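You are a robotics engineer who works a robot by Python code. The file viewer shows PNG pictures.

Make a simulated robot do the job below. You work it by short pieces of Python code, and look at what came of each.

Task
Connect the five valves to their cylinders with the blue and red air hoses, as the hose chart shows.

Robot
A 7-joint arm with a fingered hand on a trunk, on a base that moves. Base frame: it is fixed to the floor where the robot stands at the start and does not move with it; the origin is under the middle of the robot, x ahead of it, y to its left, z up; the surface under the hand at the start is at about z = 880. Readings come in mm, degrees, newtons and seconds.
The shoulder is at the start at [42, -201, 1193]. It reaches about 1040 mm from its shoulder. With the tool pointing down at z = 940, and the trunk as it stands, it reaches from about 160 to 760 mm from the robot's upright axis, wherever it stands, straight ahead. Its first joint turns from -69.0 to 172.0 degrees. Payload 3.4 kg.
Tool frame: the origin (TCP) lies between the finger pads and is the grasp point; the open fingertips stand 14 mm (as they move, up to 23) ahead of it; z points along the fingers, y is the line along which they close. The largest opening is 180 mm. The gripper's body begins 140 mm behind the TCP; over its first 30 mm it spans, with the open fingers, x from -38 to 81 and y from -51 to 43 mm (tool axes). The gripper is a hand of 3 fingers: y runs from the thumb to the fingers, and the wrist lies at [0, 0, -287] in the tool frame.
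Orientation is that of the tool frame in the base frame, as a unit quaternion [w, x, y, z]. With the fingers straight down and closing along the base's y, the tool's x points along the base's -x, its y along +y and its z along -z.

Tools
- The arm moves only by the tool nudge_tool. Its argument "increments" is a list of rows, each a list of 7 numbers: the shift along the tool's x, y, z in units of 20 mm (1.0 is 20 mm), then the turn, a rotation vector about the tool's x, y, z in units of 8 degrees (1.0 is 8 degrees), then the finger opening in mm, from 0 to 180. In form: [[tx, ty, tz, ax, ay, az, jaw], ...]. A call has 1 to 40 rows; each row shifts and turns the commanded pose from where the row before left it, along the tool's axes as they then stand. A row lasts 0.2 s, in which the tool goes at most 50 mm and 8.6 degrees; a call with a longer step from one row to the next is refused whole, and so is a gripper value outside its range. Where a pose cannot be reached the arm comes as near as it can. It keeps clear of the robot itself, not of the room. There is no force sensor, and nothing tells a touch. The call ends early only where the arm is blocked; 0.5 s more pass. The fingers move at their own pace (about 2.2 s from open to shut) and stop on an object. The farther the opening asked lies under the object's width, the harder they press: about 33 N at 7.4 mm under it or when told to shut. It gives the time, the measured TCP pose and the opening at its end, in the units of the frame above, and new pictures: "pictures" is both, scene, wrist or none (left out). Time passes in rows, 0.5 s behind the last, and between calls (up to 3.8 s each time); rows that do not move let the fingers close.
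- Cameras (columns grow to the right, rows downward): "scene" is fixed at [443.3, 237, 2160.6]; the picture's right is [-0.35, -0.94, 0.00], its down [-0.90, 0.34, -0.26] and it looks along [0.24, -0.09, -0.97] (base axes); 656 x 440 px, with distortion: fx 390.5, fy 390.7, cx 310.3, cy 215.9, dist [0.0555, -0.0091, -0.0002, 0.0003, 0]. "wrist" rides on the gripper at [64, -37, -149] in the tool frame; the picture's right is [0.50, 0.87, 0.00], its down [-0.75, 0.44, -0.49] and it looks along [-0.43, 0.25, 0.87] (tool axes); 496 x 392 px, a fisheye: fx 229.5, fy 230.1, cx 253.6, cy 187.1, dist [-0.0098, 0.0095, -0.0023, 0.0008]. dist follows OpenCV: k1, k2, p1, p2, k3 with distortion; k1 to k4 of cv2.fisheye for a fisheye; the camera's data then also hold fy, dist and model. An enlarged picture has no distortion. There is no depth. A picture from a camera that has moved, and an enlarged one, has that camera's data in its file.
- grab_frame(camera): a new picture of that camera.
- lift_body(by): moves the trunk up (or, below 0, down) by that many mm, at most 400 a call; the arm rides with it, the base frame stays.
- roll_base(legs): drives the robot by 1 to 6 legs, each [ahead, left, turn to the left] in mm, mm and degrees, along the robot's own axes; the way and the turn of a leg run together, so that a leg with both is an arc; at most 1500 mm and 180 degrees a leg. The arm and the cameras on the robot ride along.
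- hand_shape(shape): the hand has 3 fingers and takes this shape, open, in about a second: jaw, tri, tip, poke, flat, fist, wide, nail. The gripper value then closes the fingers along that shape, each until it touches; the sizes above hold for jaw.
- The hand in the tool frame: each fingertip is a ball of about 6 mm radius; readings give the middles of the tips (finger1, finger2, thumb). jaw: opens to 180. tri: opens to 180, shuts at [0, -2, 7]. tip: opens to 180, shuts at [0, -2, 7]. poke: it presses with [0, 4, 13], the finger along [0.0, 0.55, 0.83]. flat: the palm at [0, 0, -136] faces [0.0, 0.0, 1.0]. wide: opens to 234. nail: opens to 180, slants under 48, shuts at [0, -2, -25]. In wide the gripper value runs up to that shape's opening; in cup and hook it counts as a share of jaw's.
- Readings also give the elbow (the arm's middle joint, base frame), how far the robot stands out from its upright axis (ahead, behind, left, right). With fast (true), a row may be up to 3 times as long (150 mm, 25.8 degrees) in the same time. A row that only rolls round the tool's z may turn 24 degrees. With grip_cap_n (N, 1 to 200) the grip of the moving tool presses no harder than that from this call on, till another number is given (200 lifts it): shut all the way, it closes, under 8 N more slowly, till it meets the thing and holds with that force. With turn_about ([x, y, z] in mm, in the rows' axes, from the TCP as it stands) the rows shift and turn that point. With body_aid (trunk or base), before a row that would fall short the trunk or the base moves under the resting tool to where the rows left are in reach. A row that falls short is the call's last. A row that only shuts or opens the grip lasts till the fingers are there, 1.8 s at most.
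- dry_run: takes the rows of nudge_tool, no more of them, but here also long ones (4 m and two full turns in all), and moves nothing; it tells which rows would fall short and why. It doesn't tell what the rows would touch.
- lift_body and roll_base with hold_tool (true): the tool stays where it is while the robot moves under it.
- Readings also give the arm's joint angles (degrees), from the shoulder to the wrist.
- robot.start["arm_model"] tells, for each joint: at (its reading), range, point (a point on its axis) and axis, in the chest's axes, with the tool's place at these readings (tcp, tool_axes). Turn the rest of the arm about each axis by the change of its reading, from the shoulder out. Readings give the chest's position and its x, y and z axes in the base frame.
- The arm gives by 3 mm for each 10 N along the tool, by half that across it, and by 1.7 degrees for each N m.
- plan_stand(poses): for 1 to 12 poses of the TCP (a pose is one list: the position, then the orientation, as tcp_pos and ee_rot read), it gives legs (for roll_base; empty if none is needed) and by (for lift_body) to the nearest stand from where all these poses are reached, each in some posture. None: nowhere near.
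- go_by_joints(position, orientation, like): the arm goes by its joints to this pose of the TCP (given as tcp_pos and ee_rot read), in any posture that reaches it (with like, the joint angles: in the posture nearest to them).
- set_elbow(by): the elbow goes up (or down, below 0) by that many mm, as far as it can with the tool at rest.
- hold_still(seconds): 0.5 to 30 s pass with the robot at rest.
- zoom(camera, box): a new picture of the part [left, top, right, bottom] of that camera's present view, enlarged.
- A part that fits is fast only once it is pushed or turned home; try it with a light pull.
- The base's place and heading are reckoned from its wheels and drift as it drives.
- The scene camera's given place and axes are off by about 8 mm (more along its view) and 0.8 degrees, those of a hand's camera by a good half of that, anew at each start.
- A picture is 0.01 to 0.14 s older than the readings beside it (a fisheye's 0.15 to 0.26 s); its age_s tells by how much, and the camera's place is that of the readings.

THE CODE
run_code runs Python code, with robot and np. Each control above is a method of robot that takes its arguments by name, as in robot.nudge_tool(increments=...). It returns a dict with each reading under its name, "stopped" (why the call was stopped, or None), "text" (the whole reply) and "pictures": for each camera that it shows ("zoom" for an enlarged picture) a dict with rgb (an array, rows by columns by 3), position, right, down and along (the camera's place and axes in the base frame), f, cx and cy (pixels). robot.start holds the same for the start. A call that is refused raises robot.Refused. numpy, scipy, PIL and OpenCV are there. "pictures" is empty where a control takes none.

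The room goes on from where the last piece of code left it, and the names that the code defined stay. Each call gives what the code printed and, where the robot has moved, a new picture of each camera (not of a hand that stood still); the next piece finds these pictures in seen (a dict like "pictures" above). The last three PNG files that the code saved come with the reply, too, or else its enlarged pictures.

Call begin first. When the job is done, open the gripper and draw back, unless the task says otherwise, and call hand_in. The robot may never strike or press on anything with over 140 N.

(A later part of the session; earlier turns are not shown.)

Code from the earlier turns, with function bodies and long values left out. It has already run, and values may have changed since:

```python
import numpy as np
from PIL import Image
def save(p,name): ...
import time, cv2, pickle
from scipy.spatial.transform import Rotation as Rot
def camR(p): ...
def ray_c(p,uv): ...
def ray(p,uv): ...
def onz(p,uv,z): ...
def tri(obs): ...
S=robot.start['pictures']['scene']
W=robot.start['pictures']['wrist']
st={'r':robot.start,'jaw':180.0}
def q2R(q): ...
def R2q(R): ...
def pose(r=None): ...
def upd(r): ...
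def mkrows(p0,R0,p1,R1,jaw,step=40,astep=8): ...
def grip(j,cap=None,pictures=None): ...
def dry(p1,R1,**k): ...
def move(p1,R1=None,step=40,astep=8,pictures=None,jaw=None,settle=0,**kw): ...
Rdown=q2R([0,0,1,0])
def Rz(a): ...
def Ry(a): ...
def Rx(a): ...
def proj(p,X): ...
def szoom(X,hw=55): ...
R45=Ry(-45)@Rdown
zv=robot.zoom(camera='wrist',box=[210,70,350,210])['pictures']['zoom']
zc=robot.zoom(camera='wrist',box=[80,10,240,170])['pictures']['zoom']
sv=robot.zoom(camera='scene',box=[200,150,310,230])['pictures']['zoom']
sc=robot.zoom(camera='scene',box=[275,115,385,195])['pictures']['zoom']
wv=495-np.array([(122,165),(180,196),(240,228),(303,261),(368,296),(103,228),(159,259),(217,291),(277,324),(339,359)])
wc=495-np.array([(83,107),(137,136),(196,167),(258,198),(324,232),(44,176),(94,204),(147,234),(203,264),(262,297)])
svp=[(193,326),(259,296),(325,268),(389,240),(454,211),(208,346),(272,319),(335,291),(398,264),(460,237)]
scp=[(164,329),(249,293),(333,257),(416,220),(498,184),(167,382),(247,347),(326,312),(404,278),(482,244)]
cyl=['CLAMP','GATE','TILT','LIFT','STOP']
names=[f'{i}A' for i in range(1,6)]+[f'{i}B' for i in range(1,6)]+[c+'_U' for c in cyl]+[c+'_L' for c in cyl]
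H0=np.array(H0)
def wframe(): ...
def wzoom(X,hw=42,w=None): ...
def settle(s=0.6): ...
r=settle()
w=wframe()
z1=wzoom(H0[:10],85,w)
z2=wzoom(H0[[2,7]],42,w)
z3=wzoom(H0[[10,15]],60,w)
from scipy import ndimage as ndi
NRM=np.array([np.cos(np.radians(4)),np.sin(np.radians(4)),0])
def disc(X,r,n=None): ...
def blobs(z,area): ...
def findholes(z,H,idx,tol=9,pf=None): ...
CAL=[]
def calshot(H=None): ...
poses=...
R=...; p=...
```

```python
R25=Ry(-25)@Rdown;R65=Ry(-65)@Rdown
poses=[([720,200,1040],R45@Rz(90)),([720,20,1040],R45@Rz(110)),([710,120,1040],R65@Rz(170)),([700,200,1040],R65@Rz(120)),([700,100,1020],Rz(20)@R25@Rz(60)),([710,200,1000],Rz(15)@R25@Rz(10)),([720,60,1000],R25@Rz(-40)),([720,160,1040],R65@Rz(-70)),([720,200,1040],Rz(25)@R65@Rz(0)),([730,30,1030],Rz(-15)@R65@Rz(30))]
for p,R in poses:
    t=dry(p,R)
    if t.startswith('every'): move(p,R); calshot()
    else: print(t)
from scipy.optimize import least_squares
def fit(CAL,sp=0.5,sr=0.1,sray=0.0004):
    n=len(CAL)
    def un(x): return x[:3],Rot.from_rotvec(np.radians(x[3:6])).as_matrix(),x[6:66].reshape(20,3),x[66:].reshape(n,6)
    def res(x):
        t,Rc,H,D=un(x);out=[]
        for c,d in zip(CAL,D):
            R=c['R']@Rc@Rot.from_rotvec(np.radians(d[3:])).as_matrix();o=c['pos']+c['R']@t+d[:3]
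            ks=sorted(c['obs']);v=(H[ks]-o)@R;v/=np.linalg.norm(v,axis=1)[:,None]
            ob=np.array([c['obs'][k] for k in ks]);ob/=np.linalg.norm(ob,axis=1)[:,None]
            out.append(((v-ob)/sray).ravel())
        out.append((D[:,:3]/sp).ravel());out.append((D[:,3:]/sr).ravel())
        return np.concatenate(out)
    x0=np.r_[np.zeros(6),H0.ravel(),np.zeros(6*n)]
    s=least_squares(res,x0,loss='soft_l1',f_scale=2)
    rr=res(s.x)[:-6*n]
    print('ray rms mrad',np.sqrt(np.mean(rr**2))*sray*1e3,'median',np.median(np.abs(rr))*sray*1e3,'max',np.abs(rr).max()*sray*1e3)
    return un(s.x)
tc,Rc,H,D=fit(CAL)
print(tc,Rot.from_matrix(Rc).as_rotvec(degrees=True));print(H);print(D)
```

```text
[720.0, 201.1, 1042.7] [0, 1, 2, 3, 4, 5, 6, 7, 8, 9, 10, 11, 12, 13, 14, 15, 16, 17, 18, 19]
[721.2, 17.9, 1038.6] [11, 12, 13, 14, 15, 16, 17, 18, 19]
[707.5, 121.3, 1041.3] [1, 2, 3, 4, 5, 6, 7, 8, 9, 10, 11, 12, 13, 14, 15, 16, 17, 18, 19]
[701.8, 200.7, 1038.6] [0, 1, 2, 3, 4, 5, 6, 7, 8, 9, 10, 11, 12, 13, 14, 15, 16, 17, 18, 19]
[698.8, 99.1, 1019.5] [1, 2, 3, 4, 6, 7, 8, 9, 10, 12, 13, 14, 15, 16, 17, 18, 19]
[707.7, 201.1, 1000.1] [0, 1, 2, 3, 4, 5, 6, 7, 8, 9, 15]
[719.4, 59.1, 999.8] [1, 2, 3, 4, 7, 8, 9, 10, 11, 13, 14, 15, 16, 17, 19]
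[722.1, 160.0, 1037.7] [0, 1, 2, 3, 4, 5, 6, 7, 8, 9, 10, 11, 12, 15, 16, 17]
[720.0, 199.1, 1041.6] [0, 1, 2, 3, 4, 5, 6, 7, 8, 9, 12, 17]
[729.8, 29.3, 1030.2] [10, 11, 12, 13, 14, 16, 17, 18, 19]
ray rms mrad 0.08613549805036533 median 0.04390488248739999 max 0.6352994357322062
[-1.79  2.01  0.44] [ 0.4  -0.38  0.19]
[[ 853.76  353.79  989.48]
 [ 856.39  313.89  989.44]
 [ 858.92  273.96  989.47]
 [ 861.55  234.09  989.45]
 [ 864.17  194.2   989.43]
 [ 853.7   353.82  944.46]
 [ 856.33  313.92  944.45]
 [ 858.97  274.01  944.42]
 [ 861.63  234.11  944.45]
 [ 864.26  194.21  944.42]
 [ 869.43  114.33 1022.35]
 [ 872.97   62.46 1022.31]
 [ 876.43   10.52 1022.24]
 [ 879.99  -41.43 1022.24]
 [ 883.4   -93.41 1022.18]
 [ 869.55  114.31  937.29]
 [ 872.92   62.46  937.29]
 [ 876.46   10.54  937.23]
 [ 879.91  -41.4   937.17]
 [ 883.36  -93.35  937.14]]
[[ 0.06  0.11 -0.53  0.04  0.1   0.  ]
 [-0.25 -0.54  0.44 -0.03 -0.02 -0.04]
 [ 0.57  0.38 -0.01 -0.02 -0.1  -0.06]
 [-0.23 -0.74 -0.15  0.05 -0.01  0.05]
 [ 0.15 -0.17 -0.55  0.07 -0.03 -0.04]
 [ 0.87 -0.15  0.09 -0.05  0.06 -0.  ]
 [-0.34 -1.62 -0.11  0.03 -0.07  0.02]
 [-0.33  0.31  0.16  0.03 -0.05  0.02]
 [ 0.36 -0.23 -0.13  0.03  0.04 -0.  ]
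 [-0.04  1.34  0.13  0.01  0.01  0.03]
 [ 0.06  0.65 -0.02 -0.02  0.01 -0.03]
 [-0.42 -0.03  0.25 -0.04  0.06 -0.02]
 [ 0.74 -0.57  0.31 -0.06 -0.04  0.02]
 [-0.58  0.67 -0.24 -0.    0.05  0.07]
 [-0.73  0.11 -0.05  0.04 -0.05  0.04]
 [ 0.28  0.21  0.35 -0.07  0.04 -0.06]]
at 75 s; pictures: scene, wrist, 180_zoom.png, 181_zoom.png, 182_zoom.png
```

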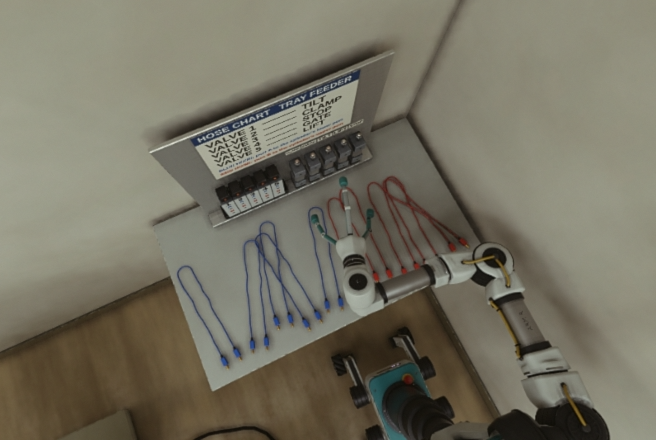

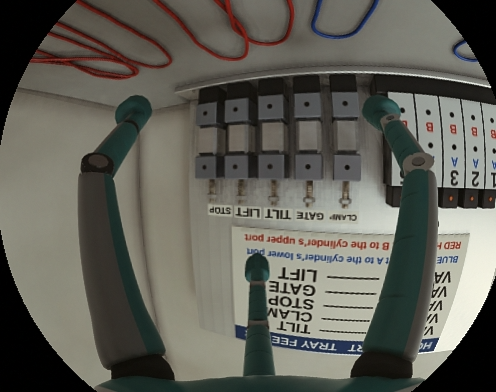

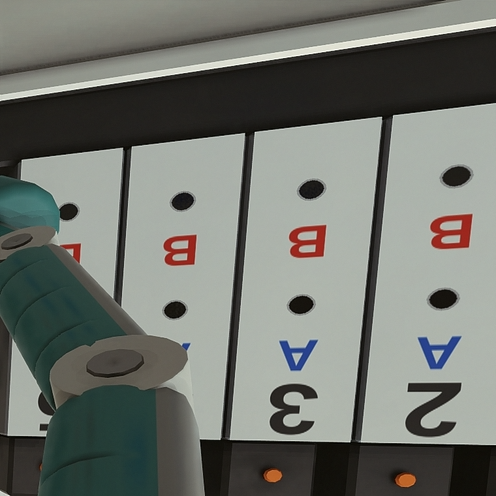

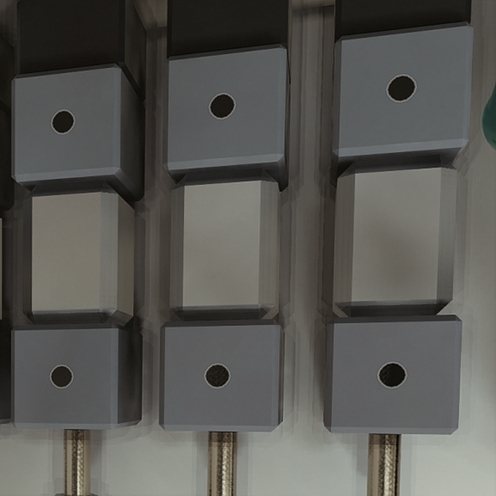

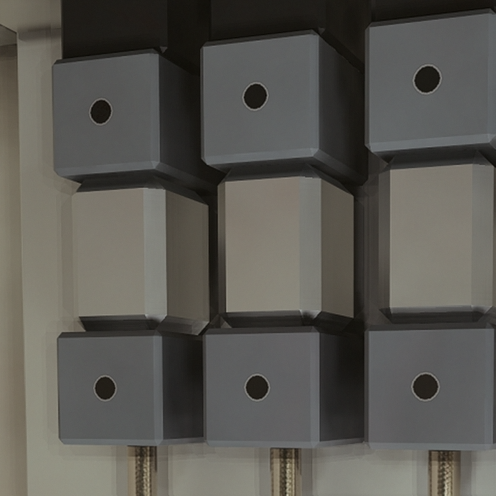

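```python
Hn=H.copy()
def fixw(p):
    p=dict(p);R=camR(p);U,_,Vt=np.linalg.svd(R);R=U@Vt
    p['rawpos']=np.array(p['position'],float);p['rawR']=R
    p['position']=p['rawpos']+R@tc;R2=R@Rc
    p['right'],p['down'],p['along']=R2.T
    return p
def wframe(): return fixw(robot.grab_frame(camera='wrist')['pictures']['wrist'])
def wzoom(X,hw=42,w=None):
    w=w or wframe()
    u=proj(w,X).mean(0)
    l=min(max(0,u[0]-hw),496-2*hw);t=min(max(0,u[1]-hw),392-2*hw)
    return fixw(robot.zoom(camera='wrist',box=[float(l),float(t),float(l+2*hw),float(t+2*hw)])['pictures']['zoom'])
# camera in the tool frame (as read)
Ts=[q2R(c['q']).T@(c['pos']-np.array(c['tcp'])) for c in CAL];Rs=[q2R(c['q']).T@c['R'] for c in CAL]
TC0=np.mean(Ts,0);RC0=Rot.from_matrix(Rs).mean().as_matrix();print(TC0,np.std(Ts,0))
TC=TC0+RC0@tc;RC=RC0@Rc;print(TC)
move([600,60,1080],Ry(-30)@Rdown)
P0=np.array([474,85,888.]);PV=[]
for p,R in [([480,85,960],Rdown),([480,85,960],Rdown@Rz(70)),([480,85,960],Rdown@Rz(150))]:
    t=dry(p,R)
    if not t.startswith('every'): print(t);continue
    move(p,R);r=settle();print(r['tcp_pos'],r['joint angles']);PV.append(wzoom(P0,42))
Image.fromarray(np.hstack([z['rgb'] for z in PV])).save('a.png')
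```

```text
[  64.4   -36.46 -148.94] [1.33 1.1  0.86]
[  61.81  -37.02 -149.54]
[481.8, 84.6, 958.5] [94.7, 15.6, -82.0, 112.1, 93.3, -97.5, 6.8]
[479.5, 85.8, 961.0] [95.9, 15.6, -82.8, 112.0, 94.6, -96.4, 77.0]
[478.8, 84.9, 960.7] [97.5, 16.0, -84.5, 112.5, 95.2, -94.6, 156.5]
at 85 s; pictures: scene, wrist, a.png
```

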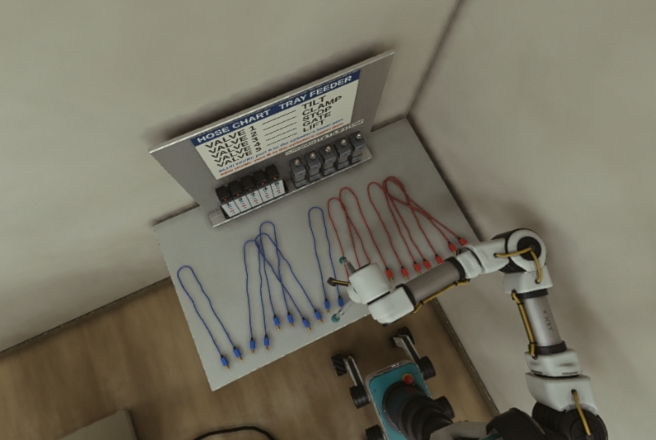

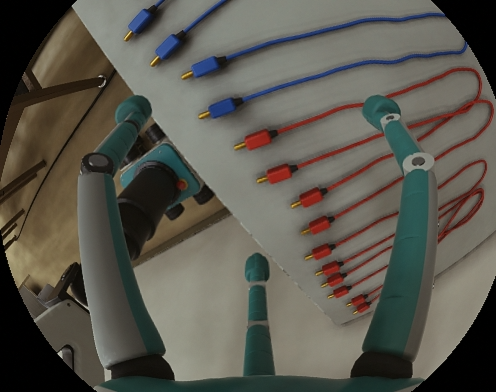

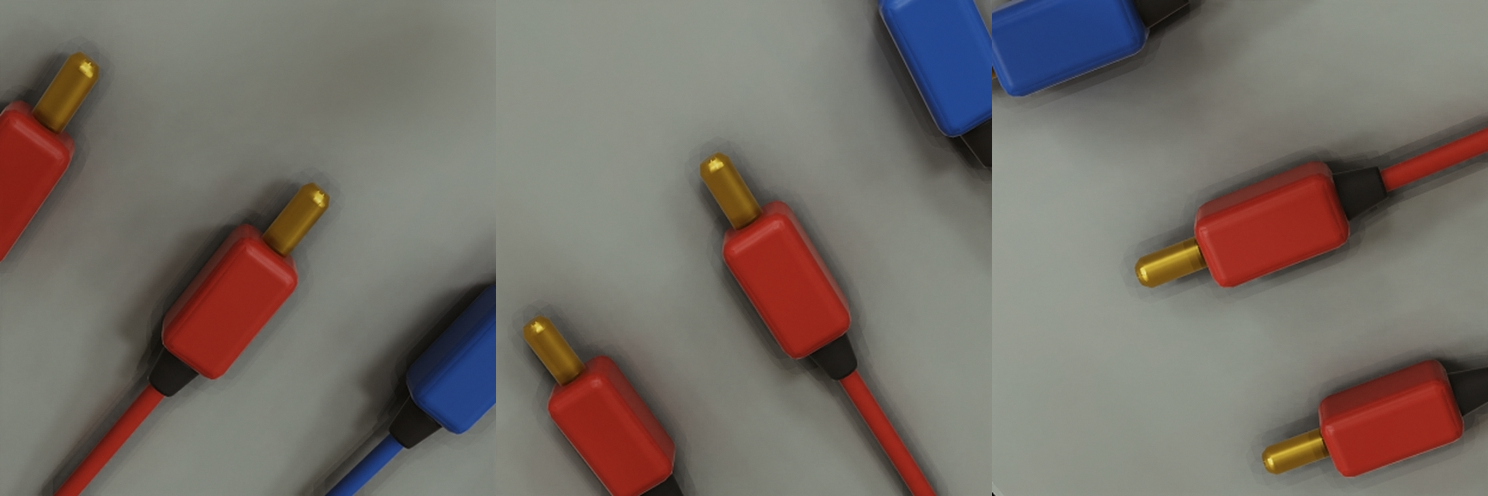

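```python
def masks(rgb):
    f=cv2.GaussianBlur(rgb.astype(np.float32),(0,0),0.8);r,g,b=f[...,0],f[...,1],f[...,2];s=r+g+b+1
    red=(r-g>0.33*r)&(r-b>0.33*r)&(g-b<0.2*r)&(r>45)&((r-g)>1.8*(g-b))
    blue=(b-r>0.36*b)&(b-g>0.2*b)&(b>40)
    gold=(r-b>0.42*r)&(g-b>0.26*r)&(r>50)&(r>=g-6)
    teal=(g-r>0.28*g)&(np.abs(g-b)<0.2*g)&(g>22)
    return dict(red=red,blue=blue,gold=gold,teal=teal)
def vis(z):
    m=masks(z['rgb']);im=z['rgb'].copy()
    for k,c in dict(red=(255,255,255),blue=(255,255,255),gold=(255,0,255),teal=(0,255,0)).items():
        e=m[k]&~ndi.binary_erosion(m[k]);im[e]=c
    return im
Image.fromarray(np.hstack([vis(z) for z in PV])).save('a.png')
tips=[(315,196),(715-496,167),(1150-992,273)]
x,e=tri([(z['position'],ray(z,u)[0]) for z,u in zip(PV,tips)]);print(x,e)
ends=[(160,391),(848-496,373),(1384-992,179)]
x2,e=tri([(z['position'],ray(z,u)[0]) for z,u in zip(PV,ends)]);print(x2,e,np.linalg.norm(x-x2))
```

```text
[458.23  90.61 885.12] [np.float64(0.44373791235955057), np.float64(0.8658505539054447), np.float64(0.5386340102939641)]
[503.53  84.51 885.79] [np.float64(0.6675943357145274), np.float64(0.6129701227991672), np.float64(0.47072608053751824)] 45.7224587226562
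at 85 s; pictures: a.png
```

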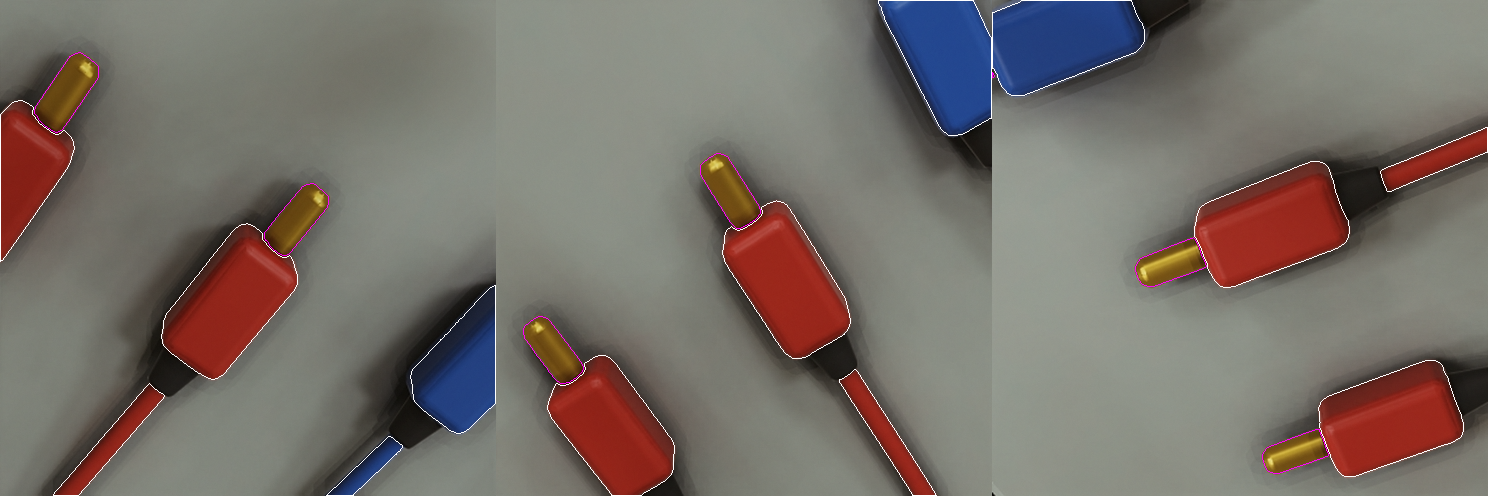

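```python
def sd_box(P,h,r):
    q=np.abs(P)-(h-r)
    return np.linalg.norm(np.maximum(q,0),axis=-1)+np.minimum(q.max(-1),0)-r
def sd_pin(P,x0,x1,r):
    x=np.clip(P[...,0],x0,x1-r)
    return np.sqrt((P[...,0]-x)**2+P[...,1]**2+P[...,2]**2)-r
def raymin(o,d,f):
    t0=-(d@o);a=t0-45;b=t0+45;g=(np.sqrt(5)-1)/2
    c=b-g*(b-a);e=a+g*(b-a);fc=f(o+c[:,None]*d);fe=f(o+e[:,None]*d)
    for _ in range(20):
        m=fc<fe
        b=np.where(m,e,b);a=np.where(m,a,c)
        c2=np.where(m,b-g*(b-a),e);e2=np.where(m,c,a+g*(b-a))
        fn=f(o+np.where(m,c2,e2)[:,None]*d)
        fc,fe=np.where(m,fn,fe),np.where(m,fc,fn);c,e=c2,e2
    return np.minimum(fc,fe)
def comp_near(m,uv,minA=40):
    lab,n=ndi.label(m)
    if n==0: return None
    A=np.bincount(lab.ravel());yy,xx=np.nonzero(m&(A[lab]>=minA))
    if len(xx)==0: return None
    i=np.argmin((xx-uv[0])**2+(yy-uv[1])**2)
    return lab==lab[yy[i],xx[i]]
def contour(m,bad,n=120):
    if m is None: return np.zeros((0,2))
    m=ndi.binary_fill_holes(m)
    c=max(cv2.findContours(m.astype(np.uint8),cv2.RETR_EXTERNAL,cv2.CHAIN_APPROX_NONE)[0],key=len)[:,0]
    h,w_=m.shape
    ok=~bad[c[:,1],c[:,0]]&(c[:,0]>1)&(c[:,1]>1)&(c[:,0]<w_-2)&(c[:,1]<h-2)
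    c=c[ok]
    return c[::max(1,len(c)//n)].astype(float)
def plugedges(z,col,c,R):
    m=masks(z['rgb']);dil=lambda a,k:ndi.binary_dilation(a,iterations=k)
    mb=comp_near(ndi.binary_opening(m[col],iterations=2),proj(z,c)[0],200)
    mp=comp_near(ndi.binary_opening(m['gold'],iterations=2),proj(z,c+R[:,0]*21)[0],60)
    t=dil(ndi.binary_opening(m['teal'],iterations=1),5)
    eb=contour(mb,t|(dil(mp,5) if mp is not None else False));ep=contour(mp,t|(dil(mb,5) if mb is not None else False),60)
    return eb,ep
c0=x+(x2-x)/45.7*24;ax=(x-x2)/np.linalg.norm(x-x2);R0=Rz(np.degrees(np.arctan2(ax[1],ax[0])))
E=[plugedges(z,'red',c0,R0) for z in PV]
def res(v):
    c=v[:3];R=R0@Rot.from_rotvec(v[3:6]).as_matrix();out=[]
    for i,(z,(eb,ep)) in enumerate(zip(PV,E)):
        o=(z['position']+v[12+3*i:15+3*i]-c)@R
        out.append(raymin(o,ray(z,eb)@R,lambda P:sd_box(P,v[6:9],v[9])))
        out.append(raymin(o,ray(z,ep)@R,lambda P:sd_pin(P,0,v[10],v[11])))
    out.append(v[12:]*0.2)
    return np.concatenate(out)
s=least_squares(res,np.r_[c0,0,0,0,13,7,6,2,27,2.7,np.zeros(9)],loss='soft_l1',f_scale=0.15,diff_step=None,x_scale='jac')
print(s.x[:3],np.degrees(s.x[3:6]),s.x[6:12],s.x[12:],np.std(res(s.x)))
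```

```text
[481.85  87.68 887.91] [-0.11  0.06 -0.79] [12.72  6.78  7.02  2.89 26.05  2.85] [ 0.08  1.61 -0.05  0.13 -0.54  0.5  -0.22 -0.25 -0.43] 0.08388892066624751
at 85 s; pictures: none, as the robot has not moved
```

```python
move([520,85,1020],Rdown@Rz(60));grip(18);r=settle(1);print(r['fingertips'],r['grip_width'])
def totool(z):
    z=dict(z);z['position']=TC.copy();z['right'],z['down'],z['along']=RC.T;return z
def tzoom(X,hw=42):
    w=totool(W);u=proj(w,X).mean(0)
    l=min(max(0,u[0]-hw),496-2*hw);t=min(max(0,u[1]-hw),392-2*hw)
    return fixw(robot.zoom(camera='wrist',box=[float(l),float(t),float(l+2*hw),float(t+2*hw)])['pictures']['zoom'])
def mark(im,uv,c=(255,255,0),r=2):
    for u in np.array(uv).reshape(-1,2): cv2.circle(im,(int(round(u[0]*8)),int(round(u[1]*8))),int(r*8),c,1,cv2.LINE_AA,3)
ims=[]
for X,hw in [([0,-3,5],55),([0,-40,-20],70)]:
    z=totool(tzoom(X,hw));im=z['rgb'].copy()
    for t in r['fingertips']: mark(im,proj(z,t),r=6*z['f']/((np.array(t)-TC)@RC[:,2]))
    if hw==70:
        for y in range(-80,1,10):
            for zz in range(-60,21,10): mark(im,proj(z,[0,y,zz]),(255,0,0) if (y%50==0 or zz%50==0) else (255,255,255),1)
    ims.append(cv2.resize(im,None,fx=1.6,fy=1.6,interpolation=cv2.INTER_CUBIC))
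Image.fromarray(np.hstack(ims)).save('a.png')
print('floor-wall right',onz(S,[(470,345),(500,405)],0),'back',onz(S,[(0,352),(165,280)],0),'cable',onz(S,[(195,438),(240,428),(272,438)],0),'base',onz(S,[(340,365),(403,340),(360,398),(372,435)],60))
```

```text
[[12.8, 7.5, 7.2], [-12.8, 8.5, 7.7], [-0.6, -15.4, 7.0]] 18.2
floor-wall right [[  35.43 -495.63    0.  ]
 [-265.4  -503.57    0.  ]] back [[ 863.56 1764.48    0.  ]
 [ 918.07  903.08    0.  ]] cable [[124.8  959.9    0.  ]
 [ 86.54 742.41   0.  ]
 [-10.87 609.14   0.  ]] base [[ 185.58  174.99   60.  ]
 [ 183.9  -169.71   60.  ]
 [  12.59  139.16   60.  ]
 [-154.06  147.48   60.  ]]
at 92 s; pictures: scene, wrist, a.png
```

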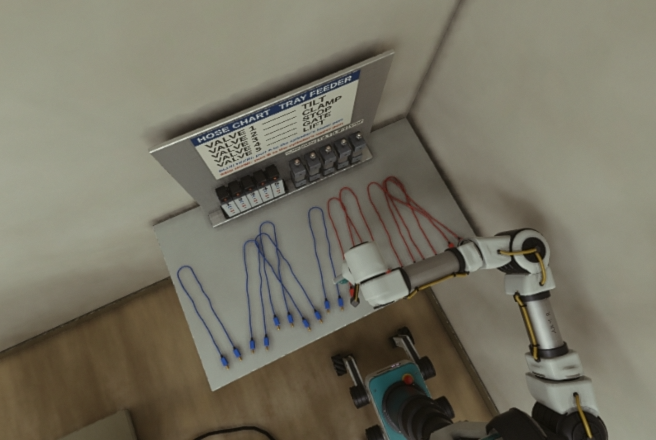

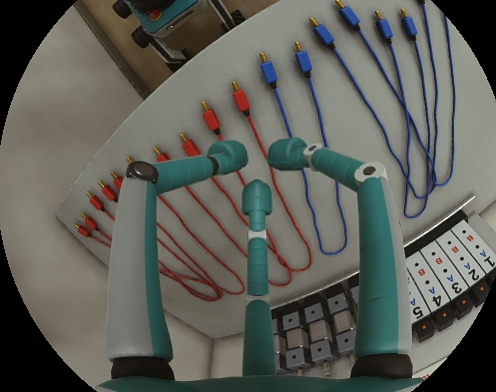

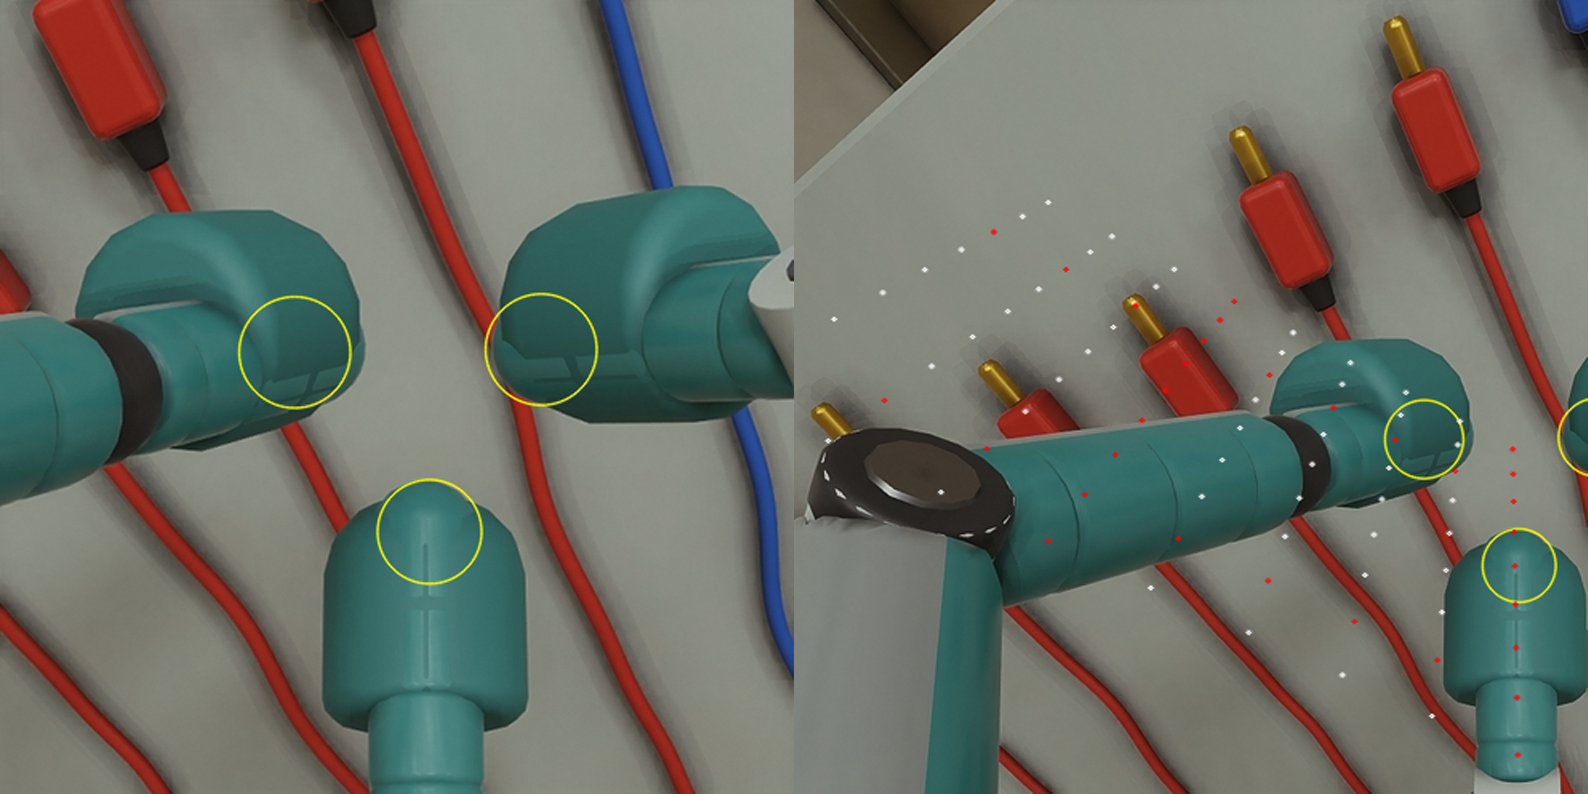

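```python
def onplane(p,uv,n,d):
    r_=ray(p,uv);o=np.array(p['position']);n=np.array(n,float);return o+r_*((d-o@n)/(r_@n))[:,None]
print('knuckle',onplane(z,[((925-794)/1.6,475/1.6)],[1,0,0],8),'distal',onplane(z,[((1315-794)/1.6,462/1.6)],[1,0,0],0))
# scene calibration
so=[(i,ray_c(sv,u)[0]) for i,u in enumerate(svp)]+[(10+i,ray_c(sc,u)[0]) for i,u in enumerate(scp)]
SX=[Hn[i] for i,_ in so];SD=[d for _,d in so]
def fits():
    def res(x):
        R=camR(S)@Rot.from_rotvec(np.radians(x[3:])).as_matrix();o=S['position']+x[:3]
        v=(np.array(SX)-o)@R;v/=np.linalg.norm(v,axis=1)[:,None]
        return np.r_[((v-np.array(SD))/0.0004).ravel(),x[:3]/10,x[3:]/0.8]
    s=least_squares(res,np.zeros(6));print(s.x,np.std(s.fun[:-6]));return s.x
sx=fits()
def fixs(p):
    p=dict(p);R=camR(S)@Rot.from_rotvec(np.radians(sx[3:])).as_matrix();p['position']=S['position']+sx[:3]
    p['right'],p['down'],p['along']=R.T;return p
S2=fixs(S)
print(onz(S2,[(353,292)],887),'expected 481.9 87.7')
print(robot.dry_run.__doc__)
z=robot.zoom(camera='scene',box=[0,220,330,440])['pictures']['zoom'];save(z,'a.png')
```

```text
knuckle [[  8.   -58.77 -70.4 ]] distal [[  0.   -29.63 -19.12]]
[ 4.06  2.84 -0.11  0.27 -0.1   0.41] 0.4190548124395935
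[[484.19  84.19 887.  ]] expected 481.9 87.7
None
at 92 s; pictures: a.png
```

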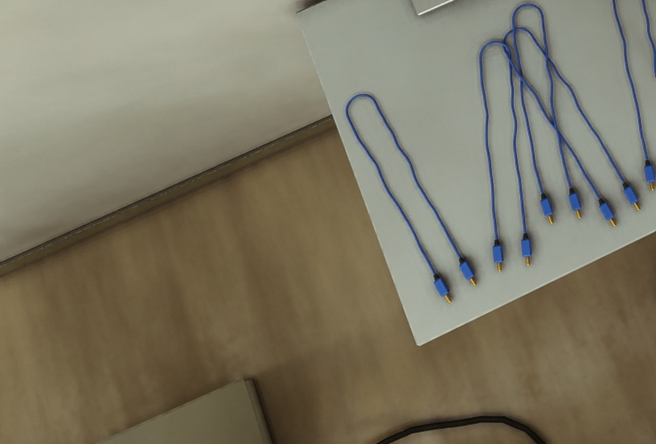

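```python
def szoom(X,hw=55):
    u=proj(S2,X).mean(0); hh=hw*440/656
    l=min(max(0,u[0]-hw),656-2*hw);t=min(max(0,u[1]-hh),440-2*hh)
    return fixs(robot.zoom(camera='scene',box=[float(l),float(t),float(l+2*hw),float(t+2*hh)])['pictures']['zoom'])
OFF=np.zeros(3)   # world (first frame) = reading + OFF
def topview(x0=340,x1=920,y0=-400,y1=640,z=883,res=0.7,name='top.png',grid=True):
    xs=np.arange(x1,x0,-res);ys=np.arange(y1,y0,-res)
    X,Y=np.meshgrid(xs,ys,indexing='ij');out=np.zeros(X.shape+(3,),np.uint8)
    nx=int(np.ceil((x1-x0)/300));ny=int(np.ceil((y1-y0)/350))
    for I in np.array_split(np.arange(len(xs)),nx):
        for J in np.array_split(np.arange(len(ys)),ny):
            P=np.stack([X[np.ix_(I,J)],Y[np.ix_(I,J)],np.full((len(I),len(J)),z)],-1)
            cs=proj(S2,P[[0,0,-1,-1],[0,-1,0,-1]]);lo=np.maximum(cs.min(0)-2,0);hi=np.minimum(cs.max(0)+2,[656,440])
            zz=fixs(robot.zoom(camera='scene',box=[float(v) for v in (*lo,*hi)])['pictures']['zoom'])
            c=(P-zz['position'])@camR(zz);u=(zz['f']*c[...,0]/c[...,2]+zz['cx']).astype(np.float32);v=(zz['f']*c[...,1]/c[...,2]+zz['cy']).astype(np.float32)
            out[np.ix_(I,J)]=cv2.remap(zz['rgb'],u,v,cv2.INTER_CUBIC)
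    im=out.copy()
    if grid:
        for xx in range(int(np.ceil(x0/100))*100,x1,100):
            r_=int((x1-xx)/res);cv2.line(im,(0,r_),(12,r_),(255,255,0));cv2.putText(im,str(xx),(14,r_+4),0,0.45,(255,255,0),1,cv2.LINE_AA)
        for yy in range(int(np.ceil(y0/100))*100,y1,100):
            c_=int((y1-yy)/res);h=im.shape[0];cv2.line(im,(c_,h-12),(c_,h),(255,255,0));cv2.putText(im,str(yy),(c_-15,h-15),0,0.45,(255,255,0),1,cv2.LINE_AA)
    if name: Image.fromarray(im).save(name)
    return out
print(dry([330,-150,1080],Rdown@Rz(60)))
print(dry([300,-200,1100],Ry(-30)@Rdown@Rz(30)))
```

```text
every row is in reach
fingertips at the last pose, as now bent (base frame): [[331.0, -135.0, 1074.0], [344.0, -157.0, 1074.0], [317.0, -158.0, 1074.0]]
would fall short: row 6, 7, 8, 9, 10 (row 6: joint 4 at its end (1 is at the shoulder); short by 31.0 mm and 4.0 degrees; the last pose is in reach with the trunk moved by -100.0 mm; with body_aid the robot looks for a place from which the rows are in reach)
fingertips at the last pose, as now bent (base frame): [[297.0, -187.0, 1091.0], [317.0, -199.0, 1103.0], [297.0, -213.0, 1091.0]]
at 92 s; pictures: scene, wrist
```

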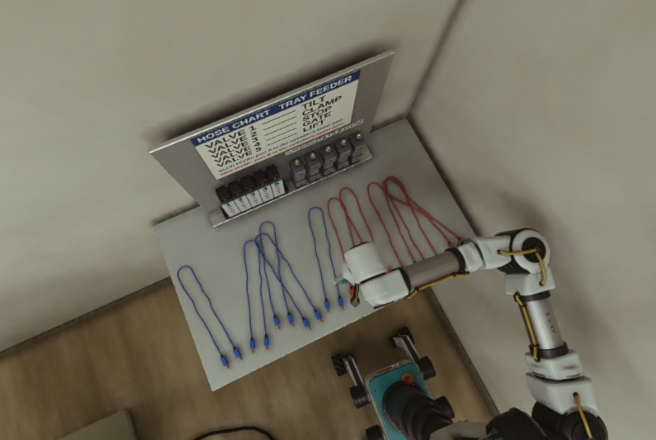

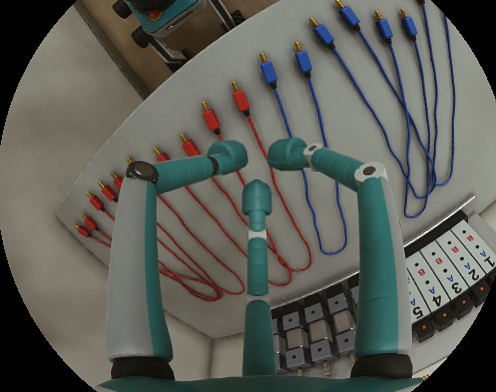

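```python
r=move([330,50,1080],Rdown@Rz(60));r=settle();print(r['elbow'],r['joint angles'])
T0=topview()
```

```text
[394.9, -301.7, 1309.9] [113.0, 19.6, -70.8, 130.7, 119.8, -97.4, 86.1]
at 95 s; pictures: scene, wrist, top.png
```

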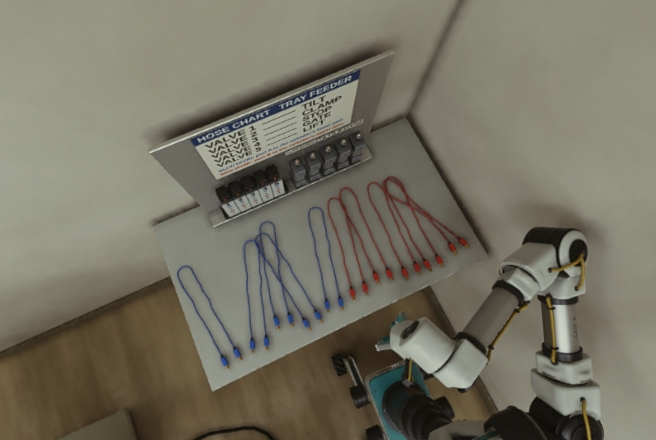

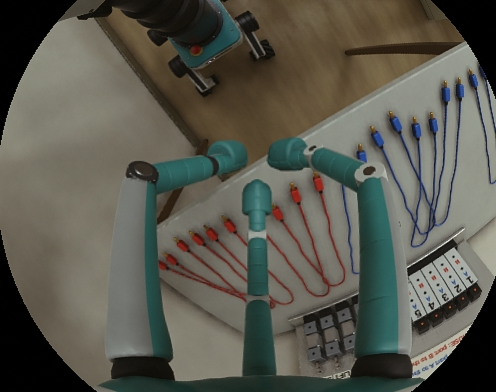

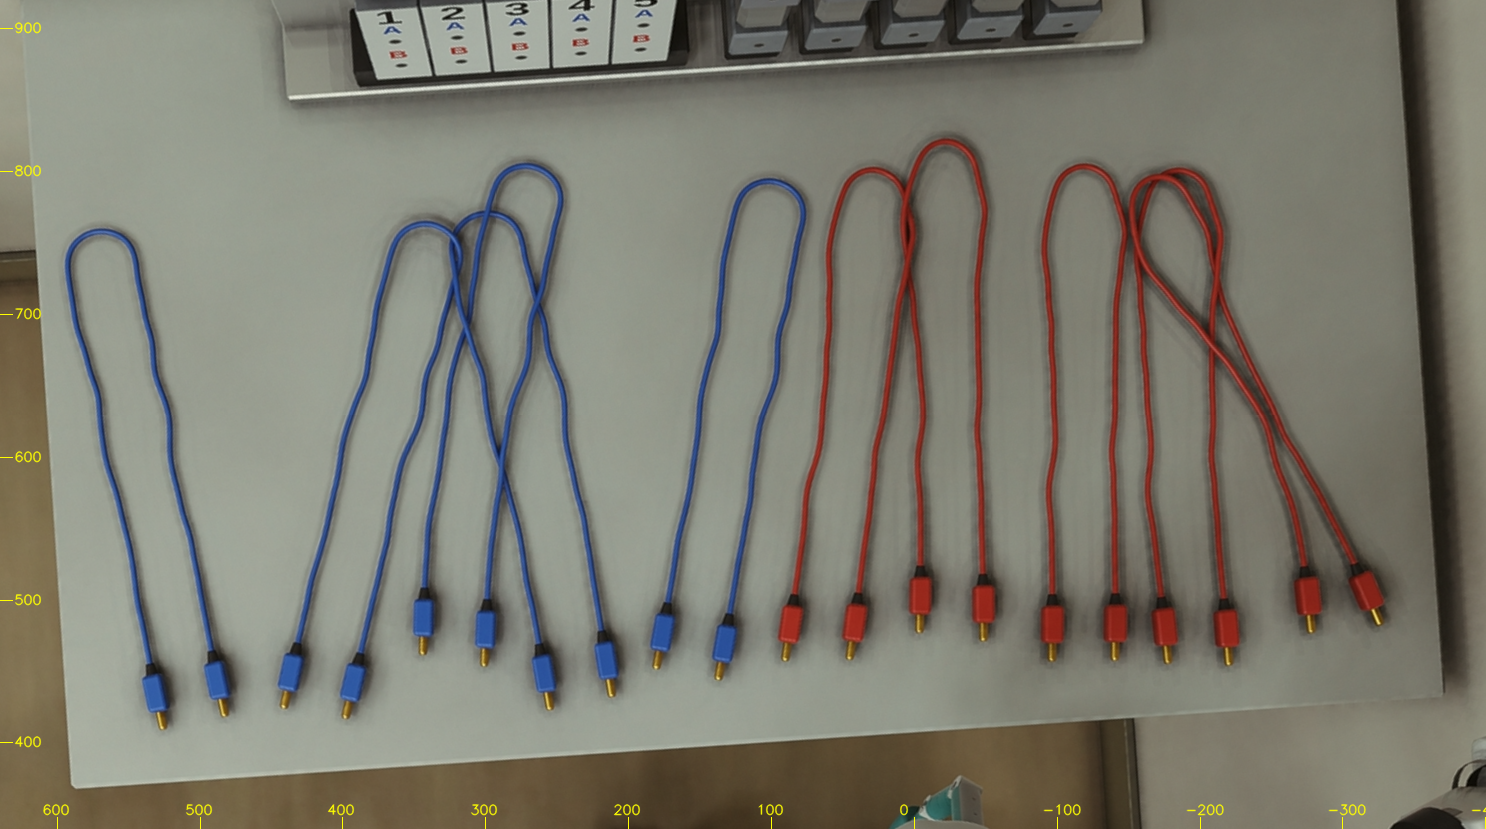

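```python
A3=np.array([-np.sqrt(3)/2,0.5,0]);ZT=np.array([0,0,1.]);BT=np.cross(ZT,A3)
def Rgrasp(th):
    s,c=np.sin(np.radians(th)),np.cos(np.radians(th))
    z=np.array([s,0,-c]);e=np.array([c,0,s])
    return np.c_[e,np.cross(z,e),z]@np.c_[A3,BT,ZT].T
MT=-7.5*A3+np.array([0,0,7.])
def grasp_pose(c,yaw,th=50,gx=-7,gz=1):
    Rp=Rz(yaw);R=Rp@Rgrasp(th);M=np.array(c,float)+Rp@np.array([gx,0,gz])
    return M-R@MT,R
def rowspath(wps,jaw=None,step=40,astep=8,start=None):
    p0,R0=start or pose();rows=[]
    for p1,R1 in wps:
        rows+=mkrows(p0,R0,np.array(p1,float),R1,st['jaw'] if jaw is None else jaw,step,astep);p0,R0=np.array(p1,float),R1
    return rows
def drypath(wps):
    rows=rowspath(wps,step=150,astep=25)
    return robot.dry_run(increments=rows)['text'].split('\nfingertips')[0]
p,R=grasp_pose([473,131,887],170)
print(p,R2q(R))
pv,Rv=grasp_pose([473,131,1000],170,0)
print(drypath([(pv,Rv),(p+[0,0,60],R),(p,R)]))
for yaw in [170,90,3.8]:
    pi,Ri=grasp_pose(Hn[15]-13*NRM,3.8)
print(robot.plan_stand(poses=[[*map(float,p),*R2q(R)],[*map(float,pi),*R2q(Ri)]])['text'])
print(R2q(pose()[1]),Rot.from_matrix(pose()[1].T@Rv).as_rotvec(degrees=True))
```

```text
[480.43 129.69 898.24] [0.07338689100003827, 0.8516507396391465, -0.3099755192194447, -0.41619774072678345]
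would fall short: row 7, 8, 9, 10 (row 7: joint 5, 7 at its end (1 is at the shoulder); short by 16.0 mm and 16.0 degrees; another posture of the arm reaches the last pose; with body_aid the robot looks for a place from which the rows are in reach)
legs: [[150.0, 0.0, 0.0]]
by: 0.0
[0.0019997630421184323, 0.5019405235717264, 0.8648975157162218, -0.0019997630421184323] [  0.42   0.19 159.74]
at 95 s; pictures: scene, wrist
```

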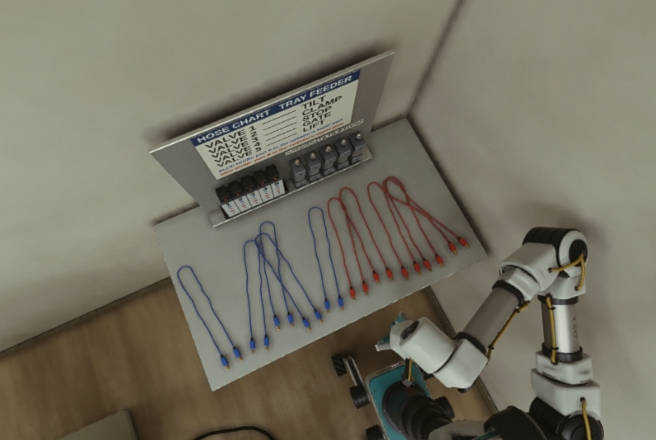

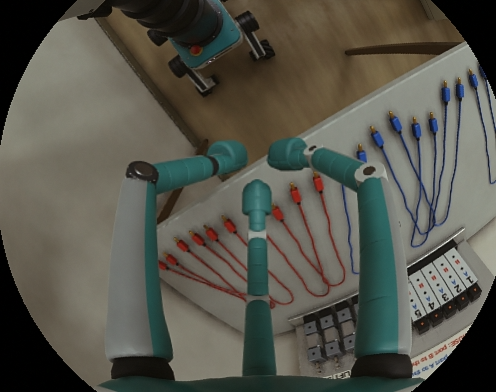

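```python
AM=robot.start['arm_model'];JP=np.array(AM['point']);JA=np.array(AM['axis']);JA/=np.linalg.norm(JA,axis=1)[:,None];J0=np.array(AM['at']);JR=np.array(AM['range'])
TA=np.array(AM['tool_axes']).T
def fk(q,ch=None):
    R=np.eye(3);t=np.zeros(3);pts=[];axs=[]
    for i in range(7):
        pts.append(R@JP[i]+t);axs.append(R@JA[i])
        Ri=Rot.from_rotvec(JA[i]*np.radians(q[i]-J0[i])).as_matrix()
        t=t+R@(JP[i]-Ri@JP[i]);R=R@Ri
    cp,cR=ch or (np.array(st['r']['chest position']),np.array(st['r']['chest axes']).T)
    return cR@(R@np.array(AM['tcp'])+t)+cp,cR@R@TA,np.array(pts)@cR.T+cp,np.array(axs)@cR.T
f_=fk(st['r']['joint angles']);print(f_[0],st['r']['tcp_pos'],f_[2][3],st['r']['elbow']);print(f_[1]-pose()[1])
def ik(p,R,q0,ch=None):
    mid=JR.mean(1);hr=(JR[:,1]-JR[:,0])/2
    def res(q):
        a,B,_,_=fk(q,ch)
        return np.r_[(a-p),Rot.from_matrix(R.T@B).as_rotvec(degrees=True)*4,0.3*((q-mid)/hr)**4,0.002*(q-q0)]
    s=least_squares(res,np.clip(q0,JR[:,0]+1e-3,JR[:,1]-1e-3),bounds=(JR[:,0],JR[:,1]),max_nfev=40)
    return s.x,np.linalg.norm(s.fun[:6])
def sweep(c0,yaw0,c1,yaw1,th=50,n=8,lift=0):
    # keep the wrist near a straight line while the plug turns
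    p0,R0=grasp_pose(c0,yaw0,th);p1,R1=grasp_pose(c1,yaw1,th);out=[]
    for s in np.linspace(0,1,n+1)[1:]:
        out.append(grasp_pose(np.array(c0)*(1-s)+np.array(c1)*s+[0,0,lift*np.sin(np.pi*s)],yaw0+(yaw1-yaw0)*s,th))
    return out
cp0=np.array(st['r']['chest position']);cR0=np.array(st['r']['chest axes']).T
for dxyz in [(0,0,0),(100,0,0),(100,100,0),(100,100,100),(100,200,100),(100,100,200)]:
    ch=(cp0+dxyz,cR0);q=np.array([95,15,-82,112,93,-97,-110.]);print(dxyz)
    wps=[grasp_pose([473,131,1000],170,0),grasp_pose([473,131,950],170,25),grasp_pose([473,131,887],170)]+sweep([473,131,960],170,Hn[15]-60*NRM+[0,0,30],3.8,n=4)
    for p,R in wps:
        q,e=ik(p,R,q,ch);print('  ',q.round(0),round(e,1),fk(q,ch)[2][3].round(0))
```

```text
[ 328.06   51.14 1080.33] [331.7, 51.4, 1078.6] [ 395.31 -303.23 1309.02] [394.9, -301.7, 1309.9]
[[-0. -0.  0.]
 [-0.  0. -0.]
 [-0.  0.  0.]]
(0, 0, 0)
   [ 107.    9.  -85.  106.  103.  -94. -133.] 0.0 [ 421. -232. 1266.]
   [  99.    7.  -86.   84.  119.  -96. -150.] 0.0 [ 429. -219. 1213.]
   [  87.   -3.  -84.   51.  127. -110. -167.] 0.0 [ 424. -149. 1134.]
   [  85.   17.  -70.   72.  124.  -89. -131.] 0.0 [ 418. -288. 1130.]
   [ 78.  30. -67.  97.  99. -61. -88.] 0.0 [ 381. -371. 1094.]
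   [ 74.  27. -72. 105.  49. -59. -27.] 0.0 [ 382. -350. 1066.]
   [ 81.   8. -82.  85.  28. -79.  14.] 0.0 [ 420. -225. 1095.]
(100, 0, 0)
   [ 110.    9.  -84.  121.  107.  -90. -118.] 0.0 [ 515. -235. 1287.]
   [  99.   12.  -84.  105.  120.  -89. -135.] 0.0 [ 527. -252. 1213.]
   [  82.    9.  -81.   84.  127.  -99. -150.] 0.0 [ 522. -231. 1106.]
   [  82.   28.  -70.   99.  123.  -79. -118.] 0.0 [ 493. -354. 1112.]
   [ 74.  38. -68. 119.  90. -56. -73.] 0.0 [ 449. -419. 1082.]
   [ 70.  32. -73. 124.  41. -67. -16.] 0.0 [ 461. -379. 1047.]
   [ 82.  13. -88. 105.  28. -90.  26.] 0.0 [ 518. -259. 1101.]
(100, 100, 0)
   [ 110.   25.  -83.  132.  109.  -90. -122.] 0.0 [ 493. -236. 1282.]
   [ 100.   27.  -85.  116.  122.  -90. -139.] 0.0 [ 502. -246. 1217.]
   [  85.   23.  -85.   94.  131.  -99. -154.] 0.0 [ 508. -220. 1124.]
   [  83.   40.  -71.  103.  129.  -82. -126.] 0.0 [ 455. -326. 1128.]
   [ 76.  52. -68. 120. 104. -56. -86.] 0.0 [ 396. -388. 1111.]
   [ 70.  48. -72. 129.  48. -58. -21.] 0.0 [ 406. -366. 1075.]
   [ 80.  27. -85. 116.  28. -87.  22.] 0.0 [ 490. -252. 1094.]
(100, 100, 100)
   [ 100.   25.  -92.  136.   93.  -86. -119.] 0.0 [ 506. -235. 1315.]
   [  90.   26.  -91.  116.  110.  -85. -141.] 0.0 [ 503. -245. 1255.]
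   [  77.   20.  -88.   88.  122.  -96. -161.] 0.0 [ 500. -206. 1170.]
   [  75.   39.  -75.  100.  123.  -78. -133.] 0.0 [ 448. -320. 1185.]
   [ 66.  51. -71. 117.  97. -50. -92.] 0.0 [ 384. -382. 1165.]
   [ 57.  46. -73. 125.  36. -52. -24.] 0.0 [ 380. -359. 1114.]
   [ 61.  25. -77. 110.  12. -84.  15.] 0.0 [ 450. -234. 1085.]
(100, 200, 100)
   [ 119.   39. -111.  144.   97.  -72. -129.] 1.0 [ 441. -220. 1402.]
   [ 104.   38. -106.  122.  116.  -77. -153.] 0.0 [ 463. -217. 1325.]
   [  82.   32.  -95.   94.  126.  -95. -169.] 0.0 [ 480. -179. 1204.]
   [  78.   49.  -79.  100.  129.  -82. -143.] 0.0 [ 410. -274. 1211.]
   [  67.   62.  -70.  115.  111.  -53. -108.] 0.0 [ 336. -327. 1196.]
   [ 53.  59. -66. 126.  47. -44. -35.] 0.0 [ 320. -318. 1145.]
   [ 54.  37. -69. 116.  13. -79.   8.] 0.0 [ 401. -209. 1079.]
(100, 100, 200)
   [  82.   25.  -95.  134.   75.  -90. -121.] 0.0 [ 498. -236. 1301.]
   [  79.   25.  -94.  112.   98.  -83. -144.] 0.0 [ 492. -239. 1283.]
   [  68.   16.  -89.   78.  114.  -95. -169.] 0.0 [ 484. -179. 1213.]
   [  66.   36.  -76.   94.  116.  -76. -140.] 0.0 [ 439. -302. 1231.]
   [  55.   47.  -69.  110.   92.  -47. -100.] 0.0 [ 370. -364. 1209.]
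   [ 43.  42. -69. 116.  28. -45. -30.] 0.0 [ 345. -337. 1149.]
   [ 42.  19. -67. 100.  -3. -75.   6.] 0.0 [ 383. -199. 1093.]
at 95 s; pictures: none, as the robot has not moved
```

```python
PH=np.array([12.85,6.9,6.9]);PRAD=2.85;PTIP=26.1;PINR=2.85
def plugfit(zs,col,c0,R0,sig_c=(8,8,8),sig_r=(10,10,20),extra=None,it=2,sig_cam=0.5,c_prior=None,R_prior=None):
    c0=np.array(c0,float);cp=c0.copy() if c_prior is None else np.array(c_prior,float);Rp=R0.copy() if R_prior is None else R_prior
    for k in range(it):
        D=[]
        for z in zs:
            eb,ep=plugedges(z,col,c0,R0)
            D.append((z,ray(z,eb) if len(eb) else np.zeros((0,3)),ray(z,ep) if len(ep) else np.zeros((0,3)),eb,ep))
        n=len(zs)
        def res(v,parts=False):
            c=c0+v[:3];R=R0@Rot.from_rotvec(np.radians(v[3:6])).as_matrix();out=[]
            for i,(z,rb,rp,_,_) in enumerate(D):
                o=(z['position']+v[6+3*i:9+3*i]-c)@R
                wgt=1/(0.15+0.7*np.linalg.norm(o)/z['f'])
                if len(rb): out.append(wgt*raymin(o,rb@R,lambda P:sd_box(P,PH,PRAD)))
                if len(rp): out.append(wgt*raymin(o,rp@R,lambda P:sd_pin(P,0,PTIP,PINR)))
            e=np.concatenate(out)
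            if parts: return e
            fs=2.0 if k==0 and it>1 else 0.7
            e=np.sign(e)*fs*np.sqrt(np.log1p((e/fs)**2)) if k==it-1 else np.sign(e)*fs*np.sqrt(2*(np.sqrt(1+(e/fs)**2)-1))
            pr=[e*0.4,(c-cp)/np.array(sig_c),Rot.from_matrix(Rp.T@R).as_rotvec(degrees=True)/np.array(sig_r),v[6:]/sig_cam]
            if extra: pr.append(extra(c,R))
            return np.concatenate(pr)
        def jac(v):
            f0=res(v);return np.array([(res(v+0.02*e)-f0)/0.02 for e in np.eye(len(v))]).T
        s=least_squares(res,np.zeros(6+3*n),jac=jac,max_nfev=25,xtol=1e-3,ftol=1e-4)
        e=res(s.x,True)
        c0=c0+s.x[:3];R0=R0@Rot.from_rotvec(np.radians(s.x[3:6])).as_matrix()
    try: sd=np.sqrt(np.diag(np.linalg.inv(s.jac.T@s.jac)))[:6]
    except Exception: sd=np.full(6,99.)
    return dict(c=c0,R=R0,sd=sd,inl=float(np.mean(np.abs(e)<1)),n=len(e),D=D,dcam=s.x[6:].reshape(-1,3))
def ypr(R):
    a=R[:,0];yaw=np.degrees(np.arctan2(a[1],a[0]));pit=np.degrees(np.arcsin(a[2]));roll=np.degrees(np.arctan2(R[2,1],R[2,2]));return np.array([yaw,pit,roll])
_g=np.array(np.meshgrid([-1,1],[-1,1],[-1,1])).reshape(3,-1).T
_s=np.random.default_rng(0).normal(size=(150,3));_s/=np.linalg.norm(_s,axis=1)[:,None]
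BODYPTS=((_g*(PH-PRAD))[:,None]+PRAD*_s[None]).reshape(-1,3)
PINPTS=(np.array([[13,0,0],[PTIP-PINR,0,0]])[:,None]+PINR*_s[None]).reshape(-1,3)
def drawplug(im,z,c,R,colr=(255,255,0)):
    for P in (BODYPTS,PINPTS):
        h=cv2.convexHull((proj(z,c+P@R.T)*8).astype(np.int32));cv2.polylines(im,[h],True,colr,1,cv2.LINE_AA,3)
def showfit(f):
    ims=[]
    for (z,_,_,eb,ep),d in zip(f['D'],f['dcam']):
        im=z['rgb'].copy();drawplug(im,z,f['c']-d,f['R'])
        for u in np.r_[eb,ep]: im[int(u[1]),int(u[0])]=(255,255,255)
        ims.append(im)
    return ims
def tile(ims,name='a.png',ncol=3):
    h=max(i.shape[0] for i in ims);rows=[]
    for k in range(0,len(ims),ncol): rows.append(np.hstack([np.pad(i,((0,h-i.shape[0]),(0,0),(0,0))) for i in ims[k:k+ncol]]))
    w_=max(r_.shape[1] for r_ in rows)
    Image.fromarray(np.vstack([np.pad(r_,((0,0),(0,w_-r_.shape[1]),(0,0))) for r_ in rows])).save(name)
def t2w(u,v,x1=920,y1=640,res=0.7): return np.array([x1-v*res,y1-u*res])
px=dict(b1=((155,692),(163,727)),b2=((217,680),(225,715)),b3=((291,672),(284,707)),b4=((353,682),(346,717)),b5=((423,618),(423,653)),b6=((485,629),(484,665)),b7=((544,674),(550,708)),b8=((606,660),(612,695)),b9=((663,632),(656,667)),b10=((725,644),(719,679)),r1=((791,624),(785,659)),r2=((855,623),(850,658)),r3=((920,596),(920,631)),r4=((984,604),(984,639)),r5=((1052,624),(1052,659)),r6=((1115,623),(1114,658)),r7=((1164,626),(1168,662)),r8=((1226,628),(1229,664)),r9=((1308,596),(1312,631)),r10=((1367,590),(1380,624)))
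PL={}
for k,(a,b) in px.items():
    a=t2w(*a);b=t2w(*b);PL[k]=[np.r_[a,886.5],np.degrees(np.arctan2(*(b-a)[::-1]))%360]
colof=lambda k:'blue' if k[0]=='b' else 'red'
SC={}
for k in ['b8','b10','r1','r3','r5']: SC[k]=szoom(PL[k][0])
VW={k:[] for k in SC}
for p,R in [([470,130,980],Rdown@Rz(30)),([520,60,980],Ry(-25)@Rdown@Rz(30)),([470,60,980],Rdown@Rz(-60)),([470,60,980],Rdown@Rz(-140)),([460,60,960],Ry(20)@Rdown@Rz(-140))]:
    t=dry(p,R)
    if not t.startswith('every'): print(t);continue
    move(p,R,jaw=180);settle();w=wframe();print(st['r']['joint angles'],st['r']['elbow'])
    for k in VW:
        u=proj(w,PL[k][0])[0]
        if 60<u[0]<440 and 35<u[1]<330: VW[k].append(wzoom(PL[k][0],42,w))
ims=[]
for k in VW:
    t=time.time();f=plugfit(VW[k],colof(k),PL[k][0],Rz(PL[k][1]),sig_r=(1,1,20));print(k,len(VW[k]),f['c'],ypr(f['R']),f['sd'],f['inl'],PL[k],time.time()-t)
    SC[k]=(SC[k],f)
tile(showfit(SC['b10'][1]))
```

```text
[98.9, 9.5, -82.1, 108.6, 96.6, -96.7, 39.5] [426.3, -234.5, 1226.2]
[101.0, 20.2, -91.7, 127.9, 71.3, -94.3, 47.0] [409.1, -303.5, 1229.4]
[101.5, 19.7, -85.3, 115.8, 99.2, -93.7, -53.3] [410.7, -298.4, 1243.0]
[98.2, 19.6, -81.5, 116.2, 97.7, -97.3, -132.5] [417.5, -298.3, 1224.1]
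[94.2, 16.4, -80.1, 100.1, 111.4, -101.0, -142.5] [418.7, -280.8, 1192.2]
b8 5 [457.62 216.4  886.03] [-170.8     0.46   -0.52] [0.25 0.44 0.55 0.96 0.7  0.5 ] 0.6742160278745645 [array([458. , 215.8, 886.5]), np.float64(189.72757855140156)] 4.915610074996948
b10 5 [469.25 134.22 885.51] [170.59   0.65  -2.61] [0.25 0.27 0.5  0.77 0.62 0.24] 0.7469186524239935 [array([469.2, 132.5, 886.5]), np.float64(170.27242144859844)] 5.856853723526001
r1 5 [482.68  87.68 886.37] [171.51  -0.34  -0.08] [0.24 0.23 0.49 0.57 0.58 0.18] 0.8905299739357081 [array([483.2,  86.3, 886.5]), np.float64(170.27242144859855)] 3.862675666809082
r3 5 [502.44  -3.21 886.79] [178.87  -0.17   0.75] [0.24 0.25 0.48 0.61 0.57 0.21] 0.9555741827326069 [array([502.8,  -4. , 886.5]), np.float64(180.0)] 4.015672922134399
r5 4 [482.8  -95.55 886.12] [179.7   -0.37   0.09] [0.33 0.59 0.69 0.97 0.86 0.79] 0.6521739130434783 [array([483.2, -96.4, 886.5]), np.float64(180.0)] 4.386816740036011
at 108 s; pictures: scene, wrist, a.png
```

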